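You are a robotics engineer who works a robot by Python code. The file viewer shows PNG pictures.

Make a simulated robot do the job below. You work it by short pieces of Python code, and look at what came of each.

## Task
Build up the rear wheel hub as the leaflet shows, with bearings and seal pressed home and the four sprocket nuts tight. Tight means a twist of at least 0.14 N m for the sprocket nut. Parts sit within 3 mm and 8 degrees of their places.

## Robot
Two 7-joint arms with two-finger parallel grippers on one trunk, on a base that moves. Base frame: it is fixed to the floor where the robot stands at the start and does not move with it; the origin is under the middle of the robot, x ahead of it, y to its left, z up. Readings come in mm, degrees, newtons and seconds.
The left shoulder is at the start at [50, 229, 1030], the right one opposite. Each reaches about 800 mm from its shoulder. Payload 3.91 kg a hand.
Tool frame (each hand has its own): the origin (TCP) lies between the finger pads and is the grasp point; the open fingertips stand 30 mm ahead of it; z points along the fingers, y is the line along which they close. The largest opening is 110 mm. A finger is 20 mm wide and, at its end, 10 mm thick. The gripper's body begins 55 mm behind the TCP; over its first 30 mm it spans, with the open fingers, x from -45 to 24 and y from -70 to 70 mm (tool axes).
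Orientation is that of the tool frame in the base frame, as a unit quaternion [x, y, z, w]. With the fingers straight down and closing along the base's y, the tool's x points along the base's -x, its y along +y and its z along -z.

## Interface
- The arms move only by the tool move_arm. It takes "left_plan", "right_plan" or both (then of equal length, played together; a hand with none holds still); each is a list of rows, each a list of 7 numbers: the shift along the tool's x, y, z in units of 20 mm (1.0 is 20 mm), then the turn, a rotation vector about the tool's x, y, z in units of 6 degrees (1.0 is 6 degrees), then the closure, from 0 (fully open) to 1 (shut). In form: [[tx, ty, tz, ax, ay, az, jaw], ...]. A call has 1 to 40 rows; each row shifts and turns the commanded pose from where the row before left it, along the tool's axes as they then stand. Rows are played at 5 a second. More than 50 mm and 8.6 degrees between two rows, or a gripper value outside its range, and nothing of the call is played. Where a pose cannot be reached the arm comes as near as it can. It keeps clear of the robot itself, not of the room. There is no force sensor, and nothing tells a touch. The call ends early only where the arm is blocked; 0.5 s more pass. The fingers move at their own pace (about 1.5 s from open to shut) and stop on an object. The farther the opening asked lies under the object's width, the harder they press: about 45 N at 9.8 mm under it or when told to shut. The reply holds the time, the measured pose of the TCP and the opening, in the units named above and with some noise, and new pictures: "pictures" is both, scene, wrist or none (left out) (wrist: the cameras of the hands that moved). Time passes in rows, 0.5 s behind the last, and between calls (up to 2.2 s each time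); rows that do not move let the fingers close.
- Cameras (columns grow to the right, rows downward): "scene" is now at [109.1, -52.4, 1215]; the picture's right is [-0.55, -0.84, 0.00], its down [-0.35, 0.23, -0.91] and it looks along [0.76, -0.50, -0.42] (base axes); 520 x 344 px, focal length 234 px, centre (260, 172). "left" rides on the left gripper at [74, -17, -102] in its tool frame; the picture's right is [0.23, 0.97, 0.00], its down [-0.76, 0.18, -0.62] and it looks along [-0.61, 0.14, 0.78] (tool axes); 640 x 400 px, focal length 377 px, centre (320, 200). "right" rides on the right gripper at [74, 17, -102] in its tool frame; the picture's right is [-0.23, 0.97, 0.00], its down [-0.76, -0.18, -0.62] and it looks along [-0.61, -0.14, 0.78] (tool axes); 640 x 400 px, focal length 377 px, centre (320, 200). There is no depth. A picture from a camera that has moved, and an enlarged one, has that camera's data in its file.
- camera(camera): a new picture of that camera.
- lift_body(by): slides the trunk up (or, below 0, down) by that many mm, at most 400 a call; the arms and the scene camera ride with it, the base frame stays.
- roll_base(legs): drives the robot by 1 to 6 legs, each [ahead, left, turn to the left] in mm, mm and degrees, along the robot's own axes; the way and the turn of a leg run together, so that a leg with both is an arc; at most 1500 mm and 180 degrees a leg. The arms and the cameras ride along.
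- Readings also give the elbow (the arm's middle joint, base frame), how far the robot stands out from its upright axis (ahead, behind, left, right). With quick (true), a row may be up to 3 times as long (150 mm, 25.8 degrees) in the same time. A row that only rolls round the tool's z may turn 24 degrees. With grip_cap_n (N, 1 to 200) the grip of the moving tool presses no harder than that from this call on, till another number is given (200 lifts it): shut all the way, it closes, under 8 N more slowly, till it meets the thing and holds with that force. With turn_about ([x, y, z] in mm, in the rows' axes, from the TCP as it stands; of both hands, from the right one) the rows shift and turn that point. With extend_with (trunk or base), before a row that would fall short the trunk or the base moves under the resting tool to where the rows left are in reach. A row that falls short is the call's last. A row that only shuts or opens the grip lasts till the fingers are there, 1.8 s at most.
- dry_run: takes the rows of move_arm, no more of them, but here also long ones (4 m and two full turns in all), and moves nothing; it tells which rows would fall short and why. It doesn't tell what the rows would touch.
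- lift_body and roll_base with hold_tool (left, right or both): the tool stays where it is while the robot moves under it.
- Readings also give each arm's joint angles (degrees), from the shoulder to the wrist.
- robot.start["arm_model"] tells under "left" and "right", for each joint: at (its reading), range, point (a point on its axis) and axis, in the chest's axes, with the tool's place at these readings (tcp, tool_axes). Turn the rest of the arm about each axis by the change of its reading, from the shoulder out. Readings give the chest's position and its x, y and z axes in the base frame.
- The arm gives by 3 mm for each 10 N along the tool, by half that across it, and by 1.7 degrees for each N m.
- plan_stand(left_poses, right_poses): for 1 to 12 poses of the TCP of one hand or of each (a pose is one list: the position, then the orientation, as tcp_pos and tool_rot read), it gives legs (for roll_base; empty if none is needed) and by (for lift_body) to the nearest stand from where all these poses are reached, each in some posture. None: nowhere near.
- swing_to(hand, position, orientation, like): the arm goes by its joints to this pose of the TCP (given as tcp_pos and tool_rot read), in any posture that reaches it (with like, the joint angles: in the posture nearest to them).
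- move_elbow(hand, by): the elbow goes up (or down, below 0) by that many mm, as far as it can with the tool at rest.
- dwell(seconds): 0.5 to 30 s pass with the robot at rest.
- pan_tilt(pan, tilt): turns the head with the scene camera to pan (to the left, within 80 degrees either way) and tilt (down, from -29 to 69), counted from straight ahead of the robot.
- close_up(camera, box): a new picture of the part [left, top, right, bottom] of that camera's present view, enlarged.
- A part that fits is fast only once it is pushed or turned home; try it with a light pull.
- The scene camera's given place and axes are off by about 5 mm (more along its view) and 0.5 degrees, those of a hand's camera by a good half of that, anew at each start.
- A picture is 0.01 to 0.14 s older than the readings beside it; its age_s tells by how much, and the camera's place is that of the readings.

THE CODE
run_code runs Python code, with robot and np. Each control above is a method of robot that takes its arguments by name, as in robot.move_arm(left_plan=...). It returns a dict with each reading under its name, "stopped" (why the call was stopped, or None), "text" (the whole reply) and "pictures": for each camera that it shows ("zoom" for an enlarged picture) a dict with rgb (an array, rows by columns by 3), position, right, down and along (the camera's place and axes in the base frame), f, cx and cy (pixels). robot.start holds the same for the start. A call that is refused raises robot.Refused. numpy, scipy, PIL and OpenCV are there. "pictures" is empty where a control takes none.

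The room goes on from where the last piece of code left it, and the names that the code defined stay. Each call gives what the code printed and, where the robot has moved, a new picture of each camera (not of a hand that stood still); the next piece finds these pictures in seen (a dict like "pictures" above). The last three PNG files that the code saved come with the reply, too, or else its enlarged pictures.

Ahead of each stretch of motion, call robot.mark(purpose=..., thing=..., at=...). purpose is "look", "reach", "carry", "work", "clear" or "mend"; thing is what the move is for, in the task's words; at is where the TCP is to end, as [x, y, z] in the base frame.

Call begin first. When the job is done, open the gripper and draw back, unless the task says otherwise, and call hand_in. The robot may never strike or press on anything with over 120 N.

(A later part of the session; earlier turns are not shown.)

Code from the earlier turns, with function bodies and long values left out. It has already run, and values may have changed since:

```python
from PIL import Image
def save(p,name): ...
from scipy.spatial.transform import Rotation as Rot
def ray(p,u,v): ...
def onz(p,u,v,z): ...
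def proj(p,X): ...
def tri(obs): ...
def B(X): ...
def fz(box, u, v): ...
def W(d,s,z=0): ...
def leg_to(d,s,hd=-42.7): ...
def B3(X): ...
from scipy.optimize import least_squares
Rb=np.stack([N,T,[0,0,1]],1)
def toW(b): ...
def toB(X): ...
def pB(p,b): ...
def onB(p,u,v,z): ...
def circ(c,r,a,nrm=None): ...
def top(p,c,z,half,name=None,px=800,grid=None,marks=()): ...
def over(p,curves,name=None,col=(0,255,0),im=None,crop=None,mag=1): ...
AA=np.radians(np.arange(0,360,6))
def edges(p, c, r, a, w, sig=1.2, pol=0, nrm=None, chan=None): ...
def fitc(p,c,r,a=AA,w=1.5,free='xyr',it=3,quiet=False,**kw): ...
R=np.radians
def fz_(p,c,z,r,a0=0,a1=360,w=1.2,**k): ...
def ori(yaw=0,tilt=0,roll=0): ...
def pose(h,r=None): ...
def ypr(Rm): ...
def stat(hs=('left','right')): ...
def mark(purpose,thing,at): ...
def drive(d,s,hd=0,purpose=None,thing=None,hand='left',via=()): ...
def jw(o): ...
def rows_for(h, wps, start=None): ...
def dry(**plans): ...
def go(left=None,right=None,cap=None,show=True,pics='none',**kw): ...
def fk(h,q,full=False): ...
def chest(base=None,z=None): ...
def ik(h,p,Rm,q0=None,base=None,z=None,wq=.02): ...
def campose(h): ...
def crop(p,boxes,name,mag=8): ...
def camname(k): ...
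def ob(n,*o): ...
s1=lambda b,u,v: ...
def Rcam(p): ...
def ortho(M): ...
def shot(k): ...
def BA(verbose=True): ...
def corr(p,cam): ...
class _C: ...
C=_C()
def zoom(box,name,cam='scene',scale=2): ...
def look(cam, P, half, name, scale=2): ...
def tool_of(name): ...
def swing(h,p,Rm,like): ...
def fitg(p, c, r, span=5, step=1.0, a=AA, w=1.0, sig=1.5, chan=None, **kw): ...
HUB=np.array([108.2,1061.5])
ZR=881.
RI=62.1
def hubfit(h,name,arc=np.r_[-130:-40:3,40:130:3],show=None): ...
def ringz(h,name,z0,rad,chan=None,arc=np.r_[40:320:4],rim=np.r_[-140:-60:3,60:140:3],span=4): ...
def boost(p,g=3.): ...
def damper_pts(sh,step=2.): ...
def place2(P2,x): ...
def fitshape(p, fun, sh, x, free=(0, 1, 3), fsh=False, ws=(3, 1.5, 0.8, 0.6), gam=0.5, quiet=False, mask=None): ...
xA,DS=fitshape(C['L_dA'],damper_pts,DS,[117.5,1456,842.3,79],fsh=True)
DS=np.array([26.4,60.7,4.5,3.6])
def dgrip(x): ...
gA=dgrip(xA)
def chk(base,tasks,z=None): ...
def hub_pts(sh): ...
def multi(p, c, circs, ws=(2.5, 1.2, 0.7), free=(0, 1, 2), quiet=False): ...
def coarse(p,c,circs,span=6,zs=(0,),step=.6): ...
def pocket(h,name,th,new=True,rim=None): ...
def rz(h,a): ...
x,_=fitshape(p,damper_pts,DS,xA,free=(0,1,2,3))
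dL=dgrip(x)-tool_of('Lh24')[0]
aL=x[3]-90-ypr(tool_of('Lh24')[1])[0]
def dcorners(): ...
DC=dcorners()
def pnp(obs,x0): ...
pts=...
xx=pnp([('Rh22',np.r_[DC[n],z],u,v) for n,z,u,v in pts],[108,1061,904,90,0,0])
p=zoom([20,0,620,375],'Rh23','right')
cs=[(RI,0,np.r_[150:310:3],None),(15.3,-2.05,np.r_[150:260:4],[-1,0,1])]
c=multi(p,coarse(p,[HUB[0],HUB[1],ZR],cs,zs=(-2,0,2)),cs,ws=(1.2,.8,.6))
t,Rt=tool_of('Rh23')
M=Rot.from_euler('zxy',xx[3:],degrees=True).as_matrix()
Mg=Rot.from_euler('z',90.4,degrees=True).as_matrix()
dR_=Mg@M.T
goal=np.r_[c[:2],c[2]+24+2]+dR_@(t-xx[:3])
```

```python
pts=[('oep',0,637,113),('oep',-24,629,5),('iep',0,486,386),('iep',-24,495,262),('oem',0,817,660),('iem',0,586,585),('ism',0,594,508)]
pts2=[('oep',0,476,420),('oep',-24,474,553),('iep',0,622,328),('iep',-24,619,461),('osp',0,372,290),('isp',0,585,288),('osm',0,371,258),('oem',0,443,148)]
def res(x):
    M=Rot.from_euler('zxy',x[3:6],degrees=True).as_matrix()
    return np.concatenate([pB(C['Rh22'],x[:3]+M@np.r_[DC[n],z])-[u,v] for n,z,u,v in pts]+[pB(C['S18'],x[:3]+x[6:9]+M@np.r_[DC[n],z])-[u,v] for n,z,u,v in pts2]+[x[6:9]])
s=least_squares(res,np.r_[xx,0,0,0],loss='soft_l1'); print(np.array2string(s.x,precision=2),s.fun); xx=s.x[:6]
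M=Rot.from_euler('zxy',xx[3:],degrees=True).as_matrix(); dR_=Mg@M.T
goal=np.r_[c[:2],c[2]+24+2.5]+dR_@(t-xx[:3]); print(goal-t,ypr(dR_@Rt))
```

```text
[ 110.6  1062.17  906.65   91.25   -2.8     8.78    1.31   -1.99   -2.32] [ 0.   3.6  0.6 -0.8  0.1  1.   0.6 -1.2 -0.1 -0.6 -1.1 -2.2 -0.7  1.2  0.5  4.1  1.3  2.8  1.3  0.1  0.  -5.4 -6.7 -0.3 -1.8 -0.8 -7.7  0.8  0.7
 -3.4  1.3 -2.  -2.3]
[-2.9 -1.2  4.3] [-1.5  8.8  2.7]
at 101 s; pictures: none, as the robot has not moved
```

```python
r=go(right=[dict(d=[-.5,-.3,2.5],n=1,R=ori(-.4,2,.5)),dict(d=[-2.3,-.8,1.8],n=2,R=ori(-1.4,8.5,2.4))])
def pocket(h,name,th,new=True,rim=None,x0=None,near=None):
    p=zoom([20,0,620,375],name,h) if new else C[name]; t,Rt=tool_of(name); yaw=ypr(Rt)[0]
    g=t+Rt@[0,0,21.3]
    x,_=fitshape(p,damper_pts,DS,x0 if x0 is not None else [g[0]-42.4*np.cos(R(th)),g[1]-42.4*np.sin(R(th)),g[2],th],free=(0,1,2,3),ws=(2,1.2,.8,.6))
    camdir=yaw+180
    far=[a for a in np.arange(0,360,3) if abs((a-th+180)%360-180)>60] if rim is None else rim
    near=[a for a in np.arange(camdir-80,camdir+80,4) if abs((a-th+180)%360-180)>55] if near is None else near
    cs=[(RI,0,far,None),(15.3,-2.05,near,[-1,0,1]),(4,61.7,np.arange(0,360,15),None)]
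    c=multi(p,coarse(p,[HUB[0],HUB[1],ZR],cs,zs=(-2,0,2)),cs[:2],ws=(1.2,.8,.6))
    P2=damper_pts(DS)[0]
    over(boost(p,2.6),[place2(P2,x)[0],place2(P2,x-[0,0,24,0])[0][::2],circ(c,RI,AA),circ(c+[0,0,-2.05],15.3,AA),circ(c+[0,0,61.7],4,AA[::3])],name,crop=(100,0,1000,600),mag=1.4)
    d=np.r_[c[:2]-x[:2],c[2]-(x[2]-24)]; da=(th+.4-x[3]+180)%360-180; print('move',d,'turn %.2f'%da); return d,da
d,da=pocket('right','Rh24',90,rim=np.r_[150:310:3],x0=[c[0],c[1],c[2]+26.5,90.4])
p=look('scene',[108,1095,890],35,'S19'); Image.fromarray(boost(p,3)['rgb'].astype(np.uint8)).save('S19.png')
```

```text
t 101.8 base [-354.8 1140.8] -20.6 stopped None out [483.0, 295.0, 592.0, 295.0] chest z 1031.0
  right [ 104.1 1102.   931. ] ypr [-1.3  8.5  2.2] open 35.4 q [103.3, -4.8, -90.0, 75.1, -83.1, 86.3, -118.9] elb [ -90.4  845.6 1099.9]
   reading - aim [-1.9  0.4  1.2]
shape [ 112.06 1060.6   908.96   90.55] [26.4 60.7  4.5  3.6] n 89 mad 0.09
multi [ 109.64 1061.66  883.11] 69 mad 0.05
move [-2.4  1.1 -1.9] turn -0.15
at 102 s; pictures: scene, right, Rh24.png, S19.png
```

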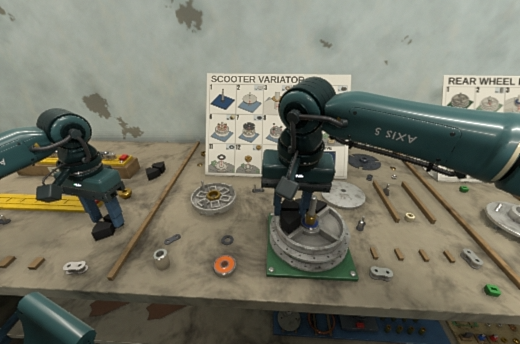

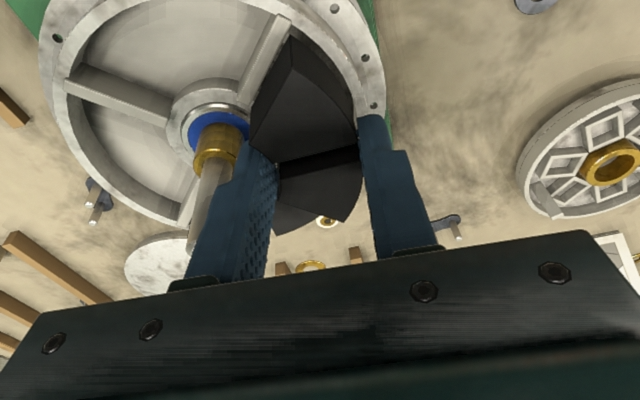

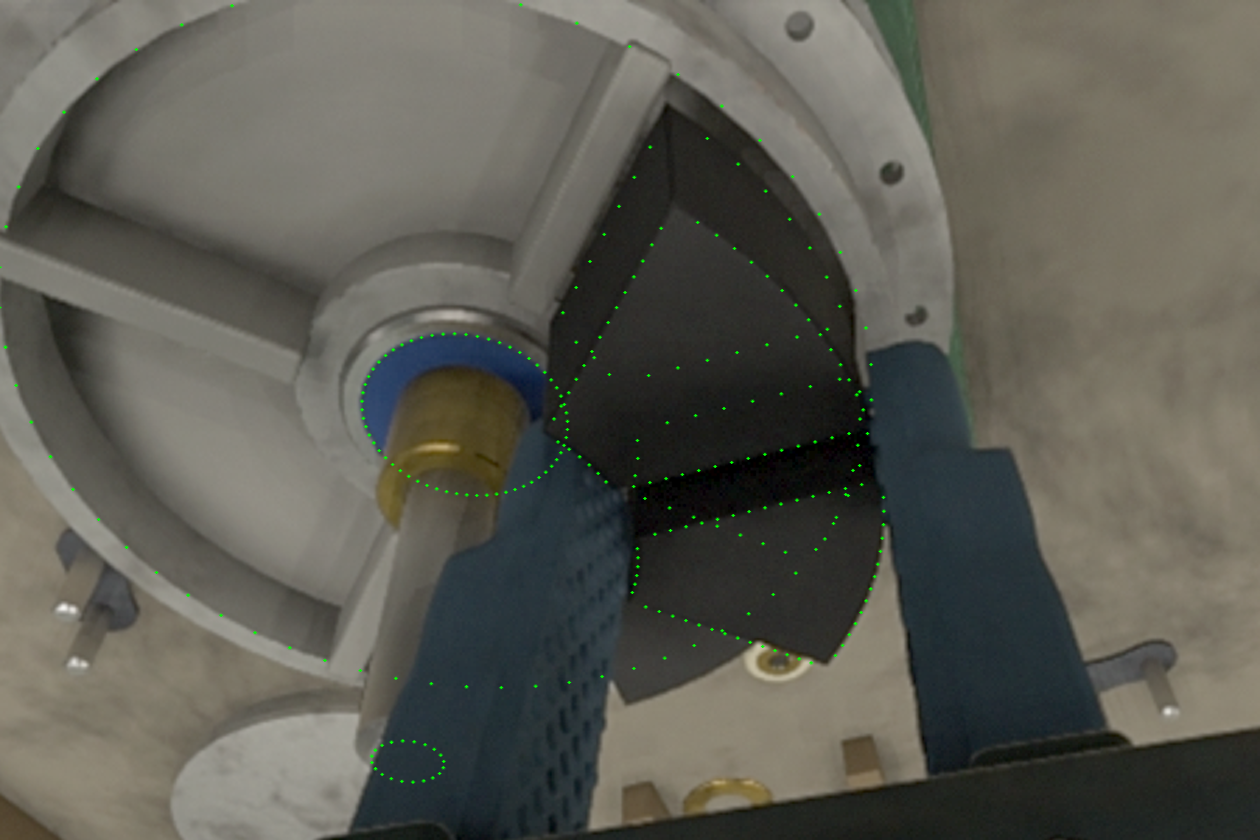

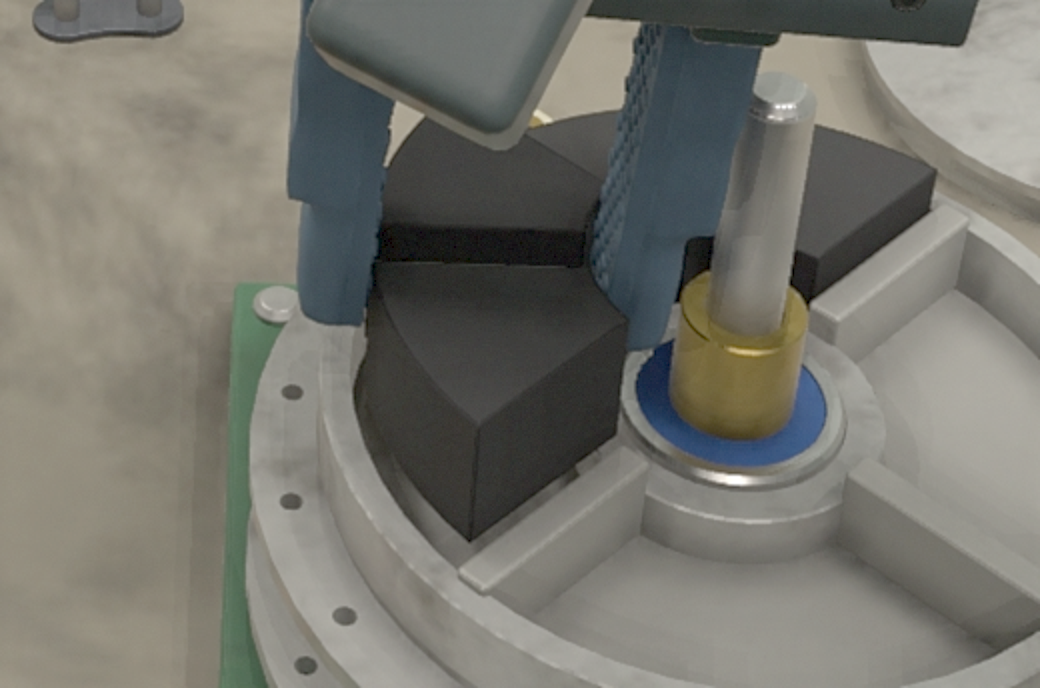

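```python
r=go(right=[dict(d=[-1.5,.9,-.3],n=1),dict(n=1),dict(d=[0,0,-5.5],n=3)])
d,da=pocket('right','Rh25',90,rim=np.r_[150:310:3],x0=[c[0]+.5,c[1],c[2]+20.5,90.4])
p=look('scene',[108,1095,890],35,'S20'); Image.fromarray(boost(p,3)['rgb'].astype(np.uint8)).save('S20.png')
```

```text
t 103.1 base [-354.8 1140.8] -20.6 stopped None out [480.0, 295.0, 592.0, 295.0] chest z 1031.2
  right [ 102.9 1104.   928.1] ypr [-1.3  8.4  1.9] open 35.4 q [103.1, -5.0, -90.3, 75.6, -83.4, 86.2, -118.4] elb [ -91.3  848.3 1101.3]
   reading - aim [-1.6  1.5  4.1]
shape [ 108.73 1061.66  905.66   90.52] [26.4 60.7  4.5  3.6] n 90 mad 0.09
multi [ 108.34 1060.98  882.61] 80 mad 0.06
move [-0.4 -0.7  0.9] turn -0.12
at 103 s; pictures: scene, right, Rh25.png, S20.png
```

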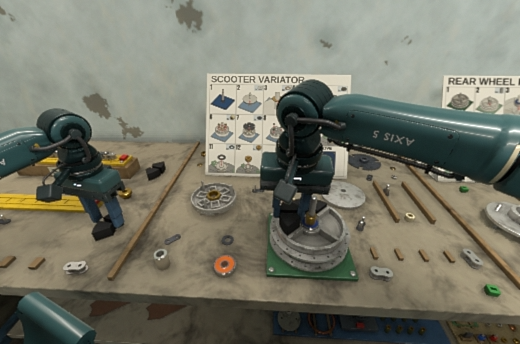

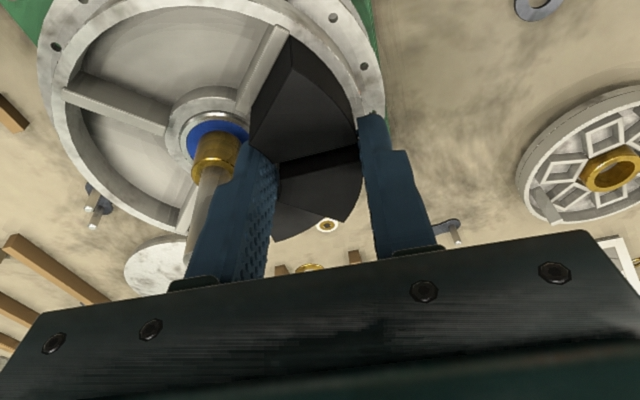

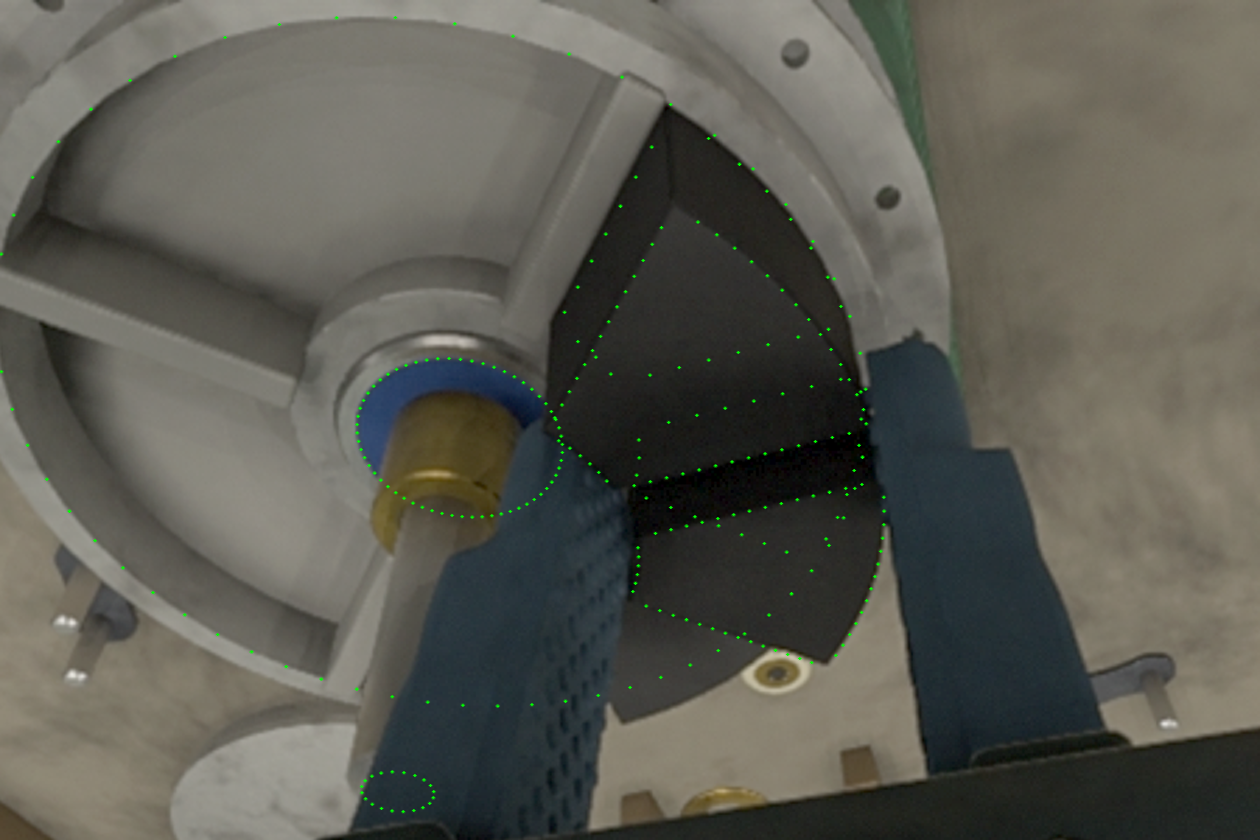

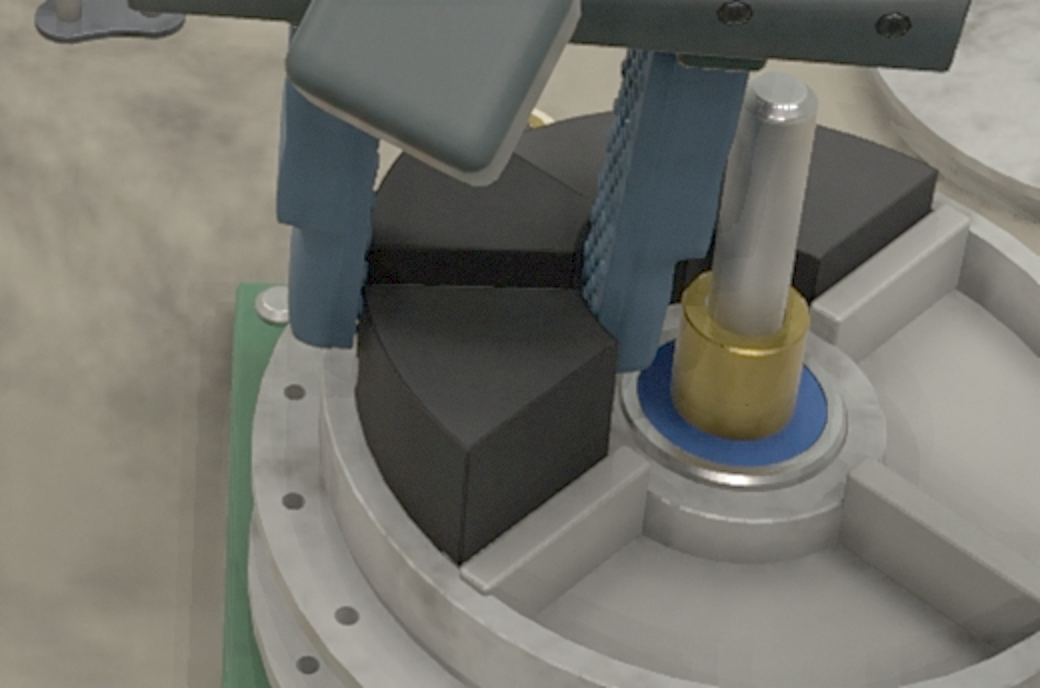

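```python
r=go(right=[dict(d=[.3,-1.6,1.6],n=2),dict(n=1),dict(d=[0,0,-3],n=2)])
d,da=pocket('right','Rh26',90,rim=np.r_[150:310:3],x0=[c[0]-.5,c[1]-1,c[2]+20.5,90.4])
p=look('scene',[108,1095,890],35,'S21'); Image.fromarray(boost(p,3)['rgb'].astype(np.uint8)).save('S21.png')
```

```text
t 104.3 base [-354.7 1140.9] -20.5 stopped None out [481.0, 295.0, 592.0, 295.0] chest z 1031.1
  right [ 102.8 1103.6  928.3] ypr [-1.4  8.4  2.4] open 35.4 q [103.0, -4.6, -90.2, 75.8, -83.4, 85.9, -118.4] elb [ -87.5  848.3 1102.2]
   reading - aim [-2.   2.7  5.7]
shape [ 109.72 1062.18  906.07   90.58] [26.4 60.7  4.5  3.6] n 88 mad 0.11
multi [ 109.33 1061.76  882.73] 81 mad 0.05
move [-0.4 -0.4  0.7] turn -0.18
at 104 s; pictures: scene, Rh26.png, S21.png
```

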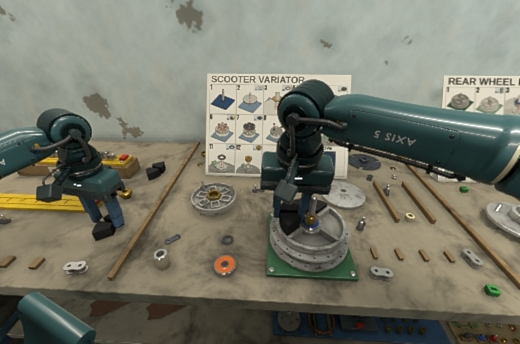

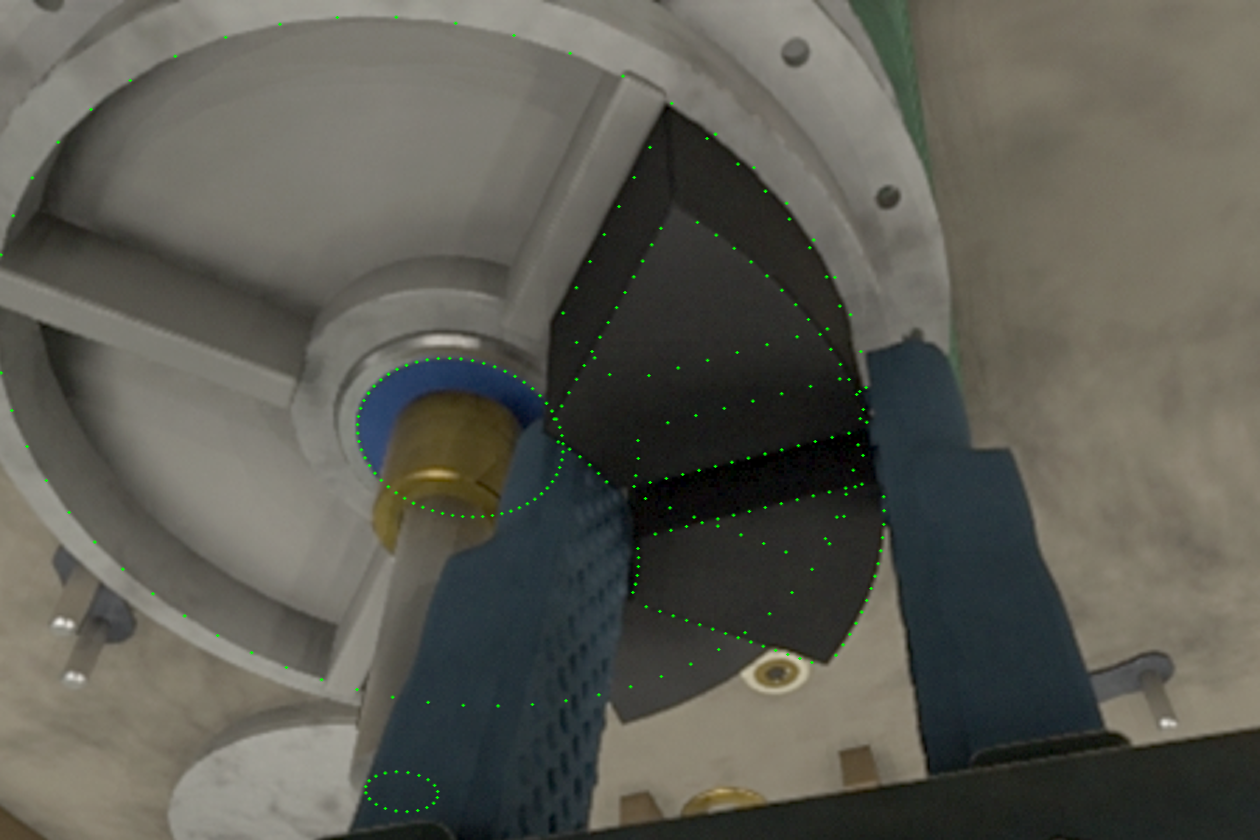

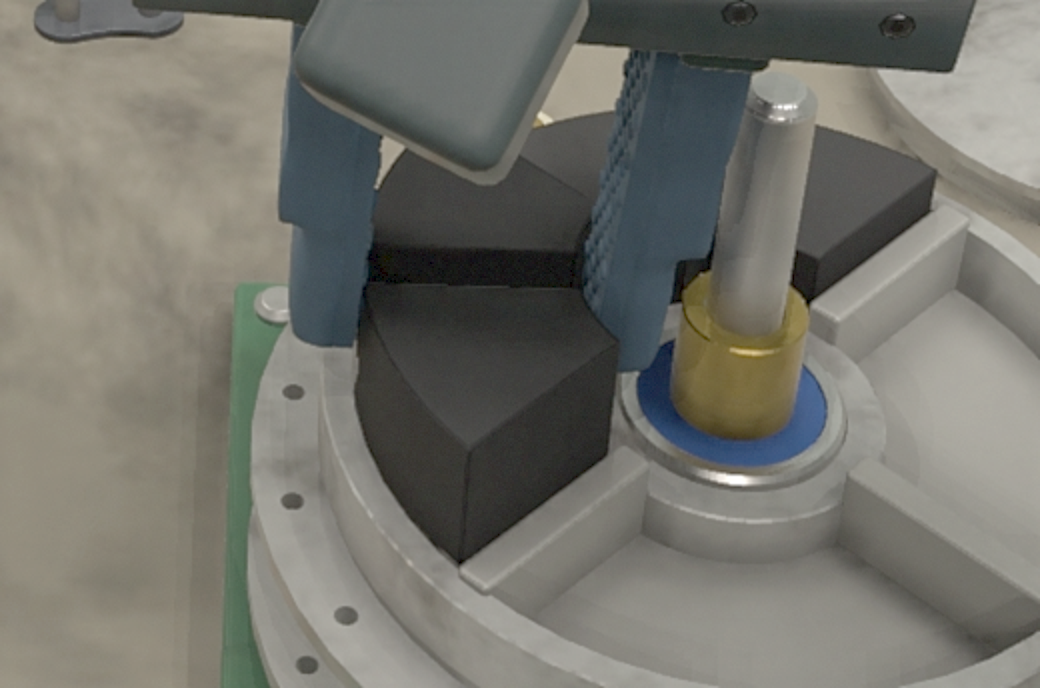

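```python
p=look('right',[85,1108,882],26,'Rh27'); Image.fromarray(boost(p,3)['rgb'].astype(np.uint8)).save('Rh27.png')
p=look('scene',[90,1105,885],20,'S22'); Image.fromarray(boost(p,3)['rgb'].astype(np.uint8)).save('S22.png')
p=look('right',[125,1100,900],30,'Rh28'); Image.fromarray(boost(p,3)['rgb'].astype(np.uint8)).save('Rh28.png')
```

```text
at 104 s; pictures: Rh27.png, S22.png, Rh28.png
```

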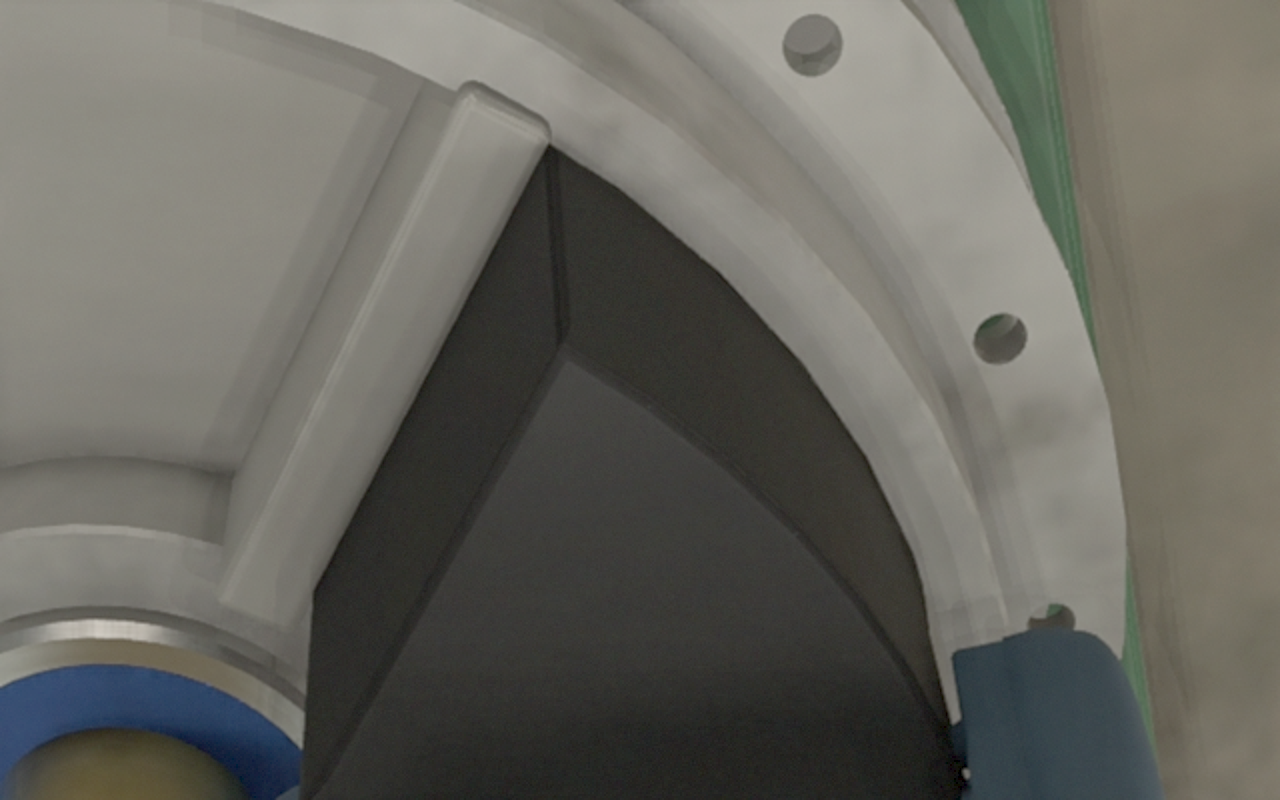

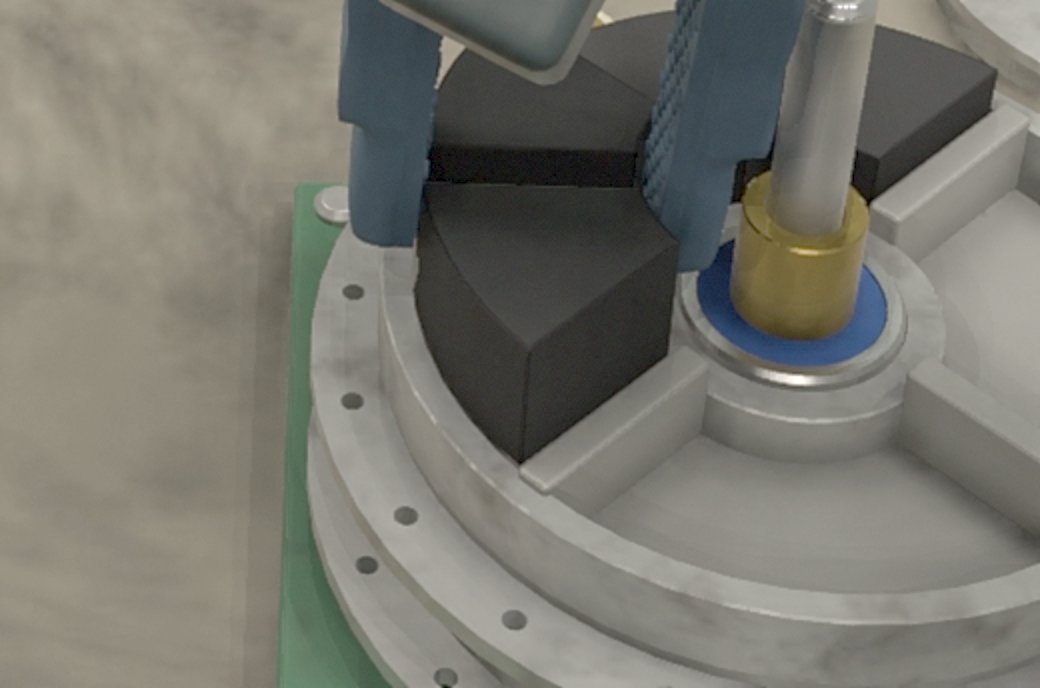

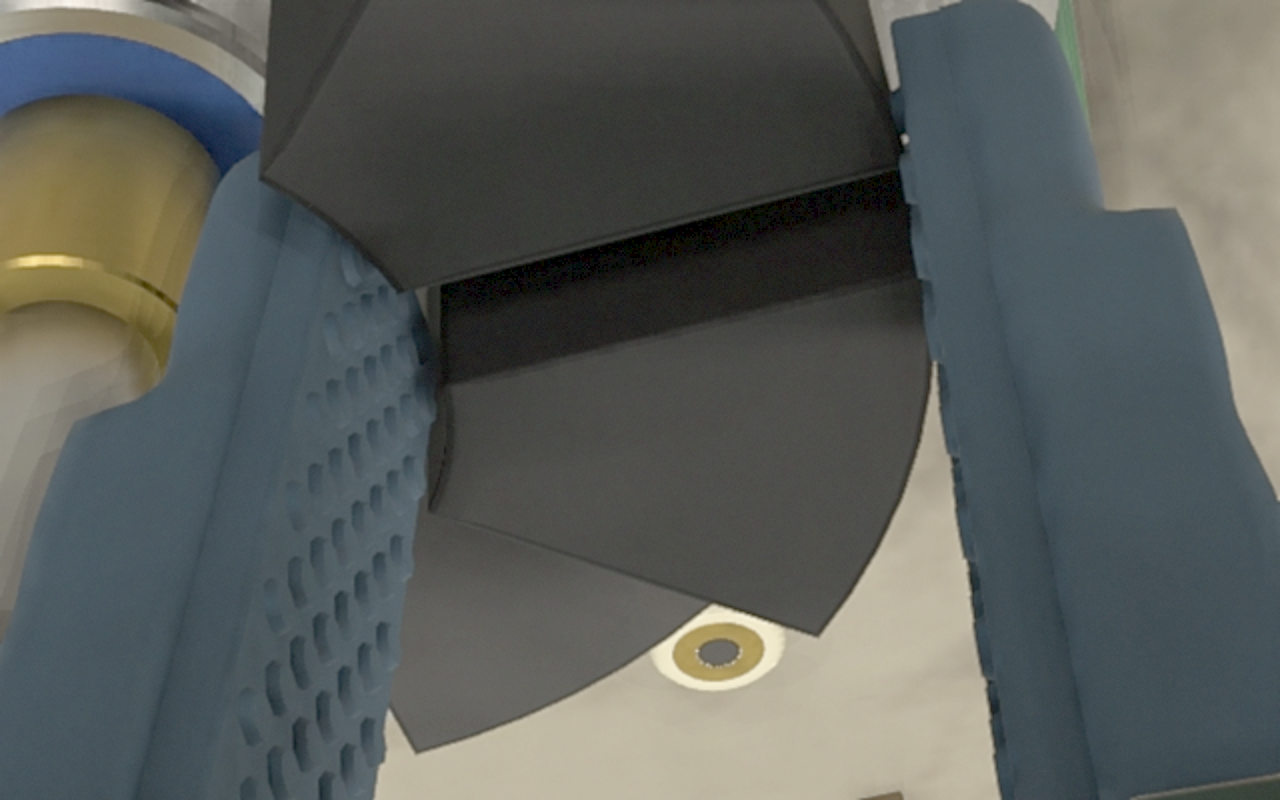

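```python
def plane(k,a,b):
    n=np.cross(ray(C[k],*a)[1],ray(C[k],*b)[1]); return Rb.T@n/np.linalg.norm(n)
Ns=np.array([plane('Rh27',(552,149),(562,340)),plane('Rh27',(314,595),(304,790)),plane('Rh28',(270,0),(261,178)),plane('S22',(530,346),(521,455)),plane('S22',(677,243),(668,352))])
with np.printoptions(precision=3):
    print(Ns); v=np.linalg.svd(Ns)[2][-1]; v*=np.sign(v[2]); print('up axis lean d,s (deg)',np.degrees(v[:2]),np.degrees(Ns@v))
pts=[('Rh27','oep',0,563,350),('Rh28','iep',0,261,180),('Rh28','isp',0,402,292),('Rh28','osp',0,904,170),('Rh28','oem',0,819,635),('Rh28','iem',0,430,510),('Rh28','ism',0,441,385),('Rh28','osm',0,920,275)]
def res(x):
    M=Rot.from_euler('zxy',x[3:6],degrees=True).as_matrix()
    return np.concatenate([(pB(C[k],x[:3]+M@np.r_[DC[n],z])-[u,v])/4 for k,n,z,u,v in pts]+[np.degrees(Ns@M[:,2])/.4])
s=least_squares(res,[109.7,1062.2,906,90.5,0,0],loss='soft_l1'); print(np.array2string(s.x,precision=2),s.fun); xx=s.x
M=Rot.from_euler('zxy',xx[3:],degrees=True).as_matrix(); c=np.array([109.33,1061.76,882.73])
for n in DC: q=xx[:3]+M@np.r_[DC[n],-24]-c; print(n,q,'r %.1f'%np.hypot(*q[:2]),'rib gap %.1f'%((q[1]-abs(q[0]))/2**.5))
```

```text
[[-0.244 -0.97   0.004]
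 [-0.404 -0.914  0.025]
 [-0.404 -0.914  0.026]
 [ 0.097  0.995 -0.003]
 [ 0.137  0.99  -0.029]]
up axis lean d,s (deg) [2.452 0.384] [-0.741  0.081  0.145  0.428 -0.947]
[ 108.72 1062.36  907.28   90.43   -0.73    0.6 ] [ 0.2  0.5  0.4  0.7 -1.   0.4  0.  -1.3 -0.8  0.1 -0.6 -0.2  0.2  0.3  1.8 -2.4 -1.6  1.3  1.4  1.5 -2.1]
oep [-41.5  45.4   0.4] r 61.5 rib gap 2.7
iep [-17.   21.2   0.5] r 27.2 rib gap 3.0
osp [-5.8 60.8 -0.2] r 61.1 rib gap 38.9
isp [-5.6 26.3  0.3] r 26.9 rib gap 14.6
oem [39.1 46.  -0.4] r 60.3 rib gap 4.9
iem [14.9 21.4  0.1] r 26.1 rib gap 4.6
osm [ 3.2 60.9 -0.3] r 60.9 rib gap 40.8
ism [ 3.4 26.3  0.2] r 26.6 rib gap 16.2
at 104 s; pictures: none, as the robot has not moved
```

```python
r=go(right=[dict(d=[0,0,5.6],n=2),dict(d=[1.0,.6,0],n=1)])
p=look('right',[85,1108,882],26,'Rh29'); Image.fromarray(boost(p,3)['rgb'].astype(np.uint8)).save('Rh29.png')
d,da=pocket('right','Rh30',90,rim=np.r_[150:310:3],x0=[c[0]+.5,c[1],c[2]+25,90.4])
```

```text
t 105.1 base [-354.7 1140.7] -20.6 stopped None out [482.0, 295.0, 592.0, 295.0] chest z 1030.9
  right [ 104.9 1102.5  928. ] ypr [-1.4  8.4  2.3] open 35.4 q [103.0, -4.6, -90.1, 75.6, -83.4, 86.0, -118.7] elb [ -87.5  848.3 1102.2]
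   reading - aim [-0.9  1.  -0.2]
shape [ 110.41 1059.21  907.15   90.49] [26.4 60.7  4.5  3.6] n 92 mad 0.10
multi [ 109.29 1060.14  883.31] 77 mad 0.05
move [-1.1  0.9  0.2] turn -0.09
at 105 s; pictures: scene, Rh29.png, Rh30.png
```

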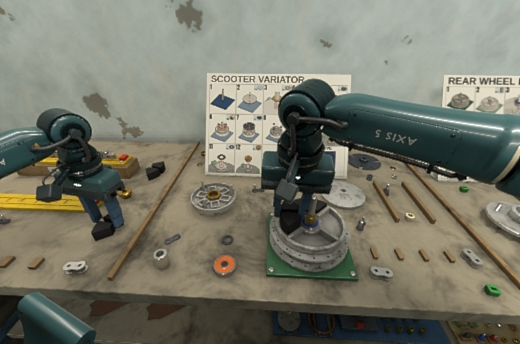

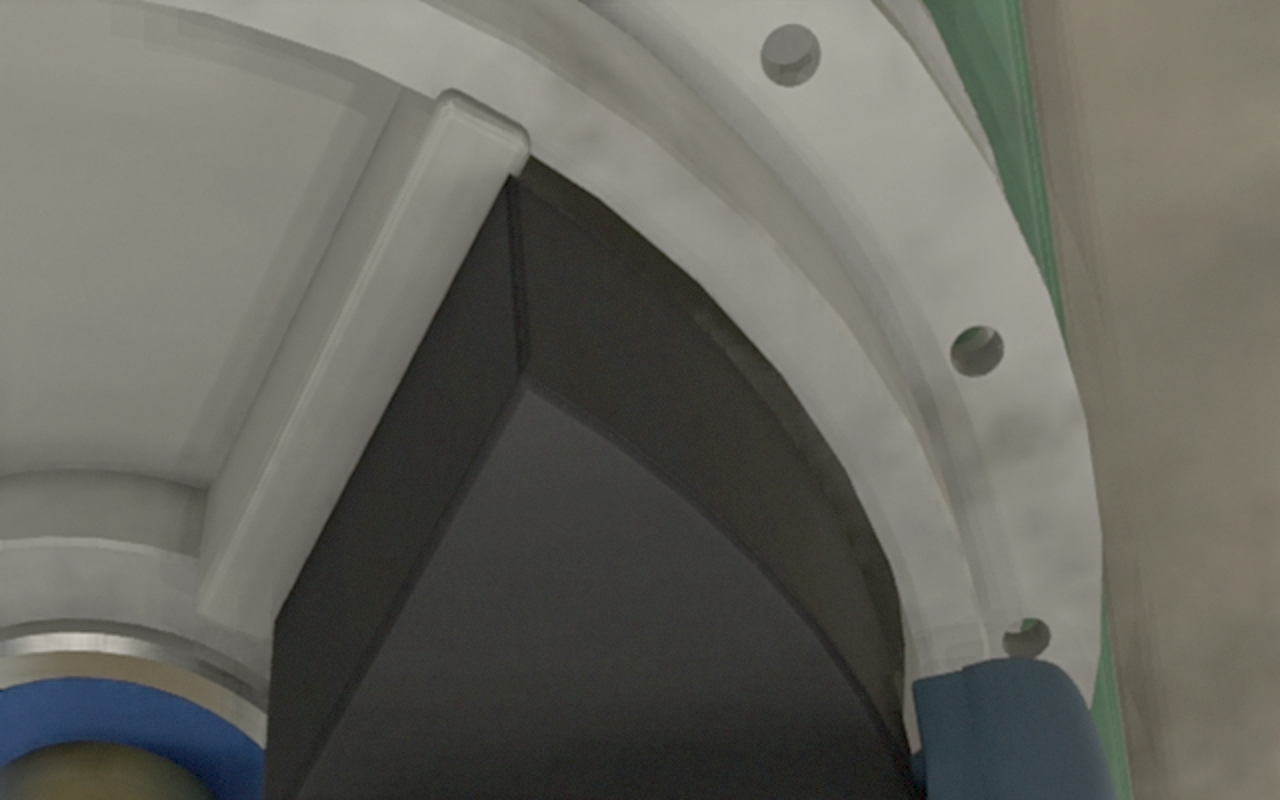

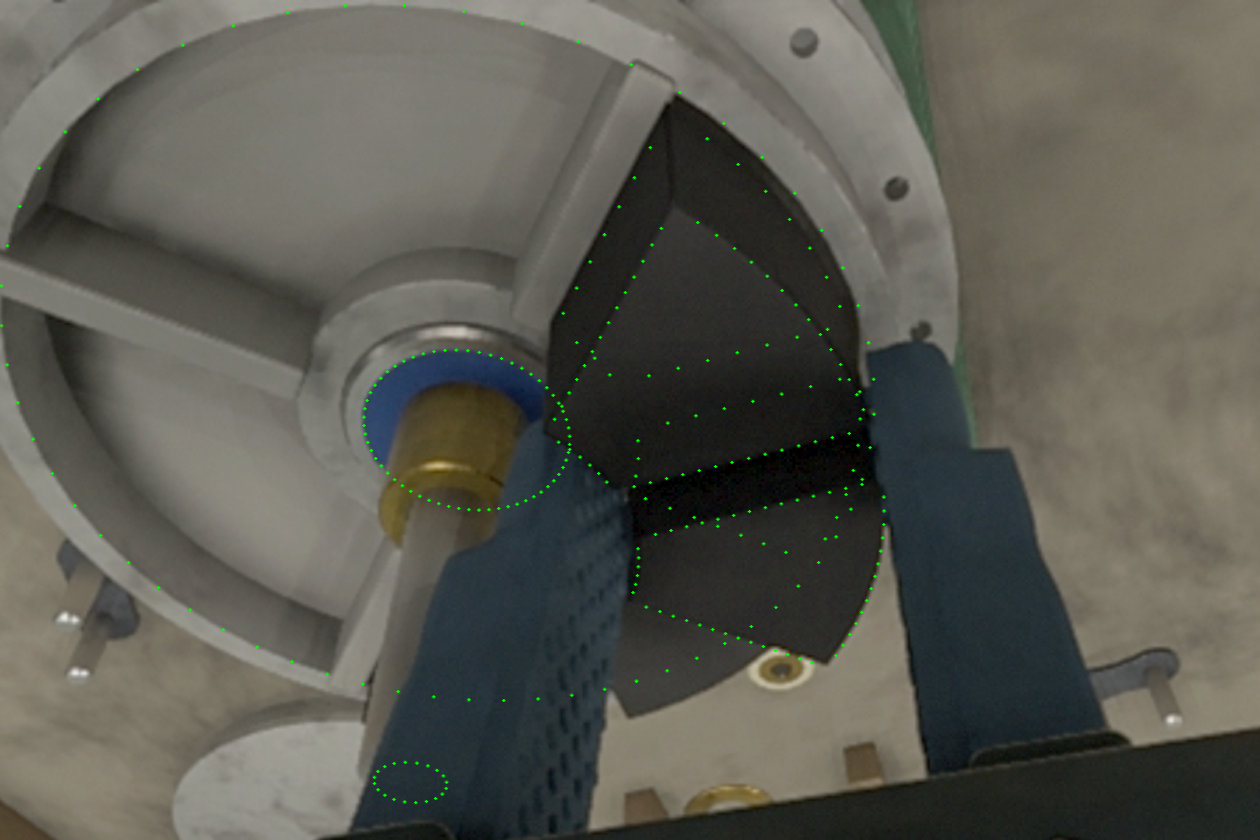

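```python
r=go(right=[dict(d=[.6,.8,0],n=1)])
p=look('right',[85,1108,882],26,'Rh31'); Image.fromarray(boost(p,3)['rgb'].astype(np.uint8)).save('Rh31.png')
d,da=pocket('right','Rh32',90,rim=np.r_[150:310:3],x0=[c[0]+1,c[1],c[2]+25,90.4])
```

```text
t 105.6 base [-354.8 1140.8] -20.6 stopped None out [483.0, 295.0, 592.0, 295.0] chest z 1031.0
  right [ 105.1 1103.2  929.2] ypr [-1.4  8.4  2.3] open 35.4 q [103.1, -4.9, -90.0, 75.1, -83.3, 86.1, -118.9] elb [ -89.3  845.1 1101.3]
   reading - aim [-1.3  0.9  1. ]
shape [ 110.95 1061.54  907.32   90.54] [26.4 60.7  4.5  3.6] n 91 mad 0.12
multi [ 108.57 1061.76  882.73] 71 mad 0.05
move [-2.4  0.2 -0.6] turn -0.14
at 106 s; pictures: scene, Rh31.png, Rh32.png
```

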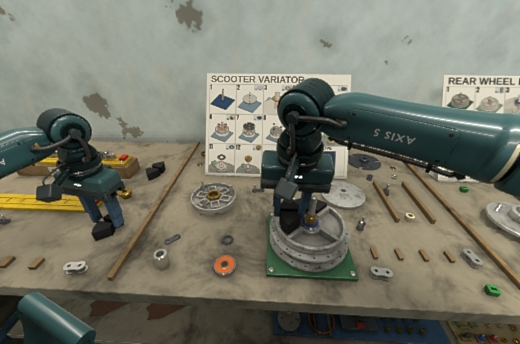

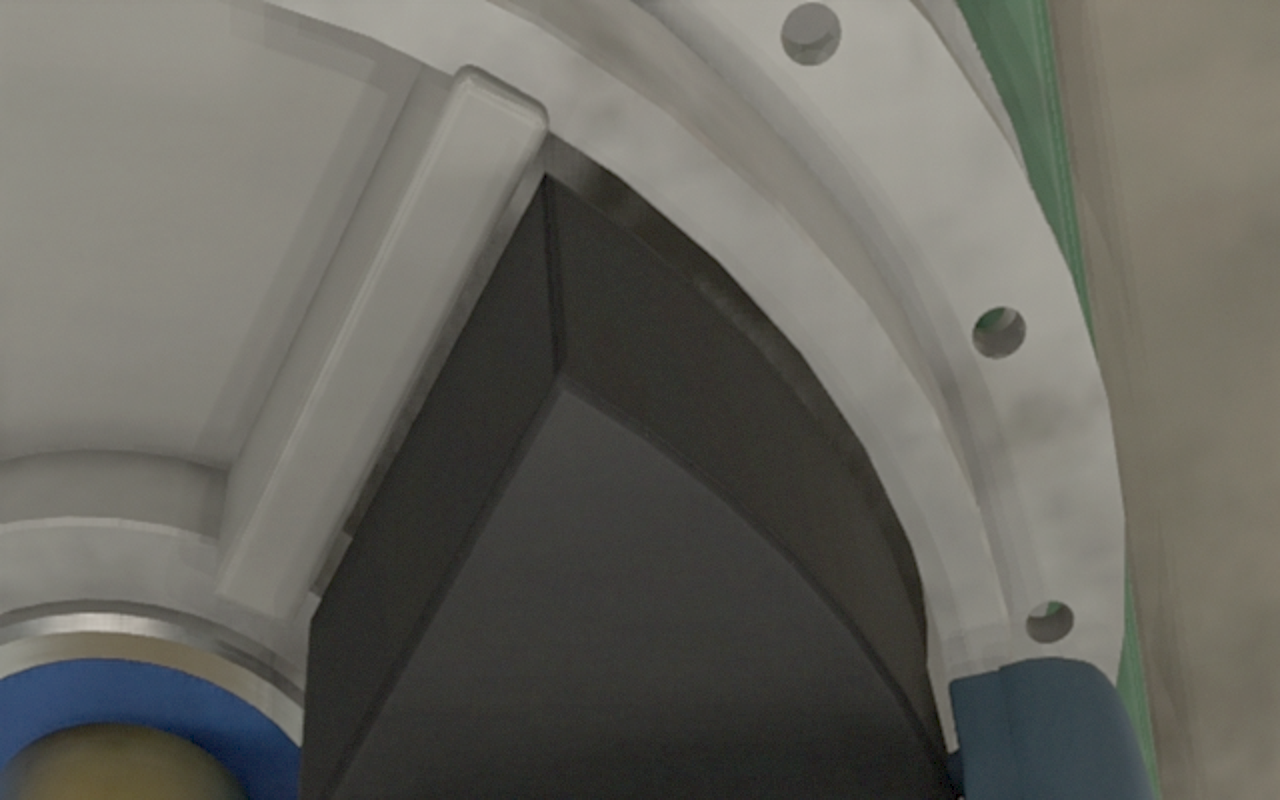

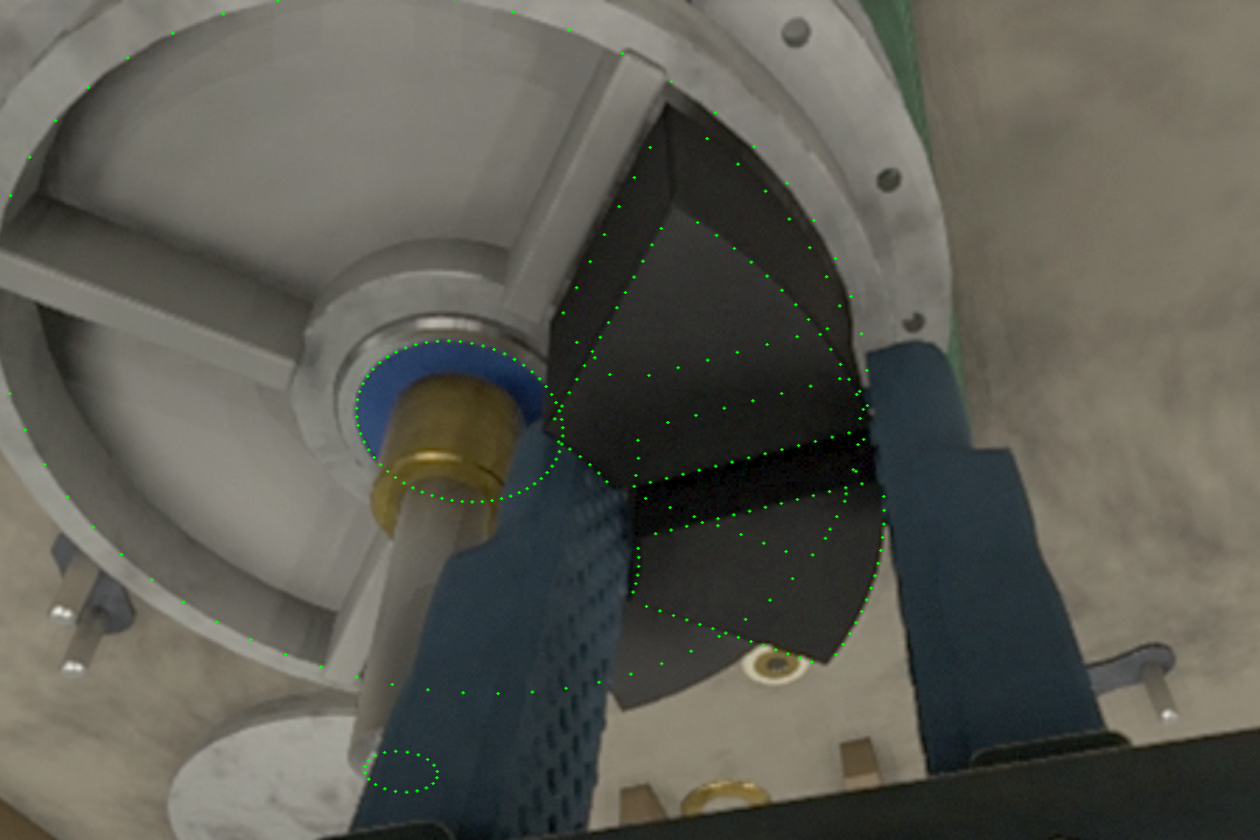

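```python
z0=d[2]
r=go(right=[dict(d=[-.4,0,-5],n=3)])
d,da=pocket('right','Rh33',90,rim=np.r_[150:310:3],x0=[c[0]+1,c[1],c[2]+21,90.4])
if d[2]-z0>3.4:
    r=go(right=[dict(d=[0,0,-(12.6-d[2])],n=3)])
    d,da=pocket('right','Rh34',90,rim=np.r_[150:310:3],x0=[c[0]+1,c[1],c[2]+11.5,90.4])
p=look('scene',[108,1095,890],35,'S23'); Image.fromarray(boost(p,3)['rgb'].astype(np.uint8)).save('S23.png')
```

```text
t 106.6 base [-354.8 1140.8] -20.6 stopped None out [482.0, 295.0, 592.0, 295.0] chest z 1031.0
  right [ 103.6 1101.4  923.9] ypr [-1.2  8.4  2.4] open 35.4 q [102.6, -4.6, -90.4, 75.8, -83.7, 85.6, -118.5] elb [ -90.3  847.3 1095.6]
   reading - aim [-2.4 -0.9  0.7]
shape [ 110.73 1060.27  902.24   90.71] [26.4 60.7  4.5  3.6] n 89 mad 0.10
multi [ 109.11 1060.01  882.2 ] 80 mad 0.06
move [-1.6 -0.3  4. ] turn -0.31
t 107.5 base [-354.8 1140.8] -20.6 stopped None out [482.0, 295.0, 592.0, 295.0] chest z 1031.0
  right [ 104.7 1102.7  915.7] ypr [-1.3  8.4  2.3] open 35.4 q [101.8, -4.7, -91.1, 76.2, -84.4, 84.8, -118.2] elb [ -91.3  845.5 1094. ]
   reading - aim [-1.3  0.4  1.1]
shape [ 110.36 1060.95  892.9    90.39] [26.4 60.7  4.5  3.6] n 87 mad 0.10
multi [ 108.93 1060.76  881.83] 80 mad 0.05
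move [-1.4 -0.2 12.9] turn 0.01
at 107 s; pictures: scene, right, Rh33.png, Rh34.png, S23.png
```

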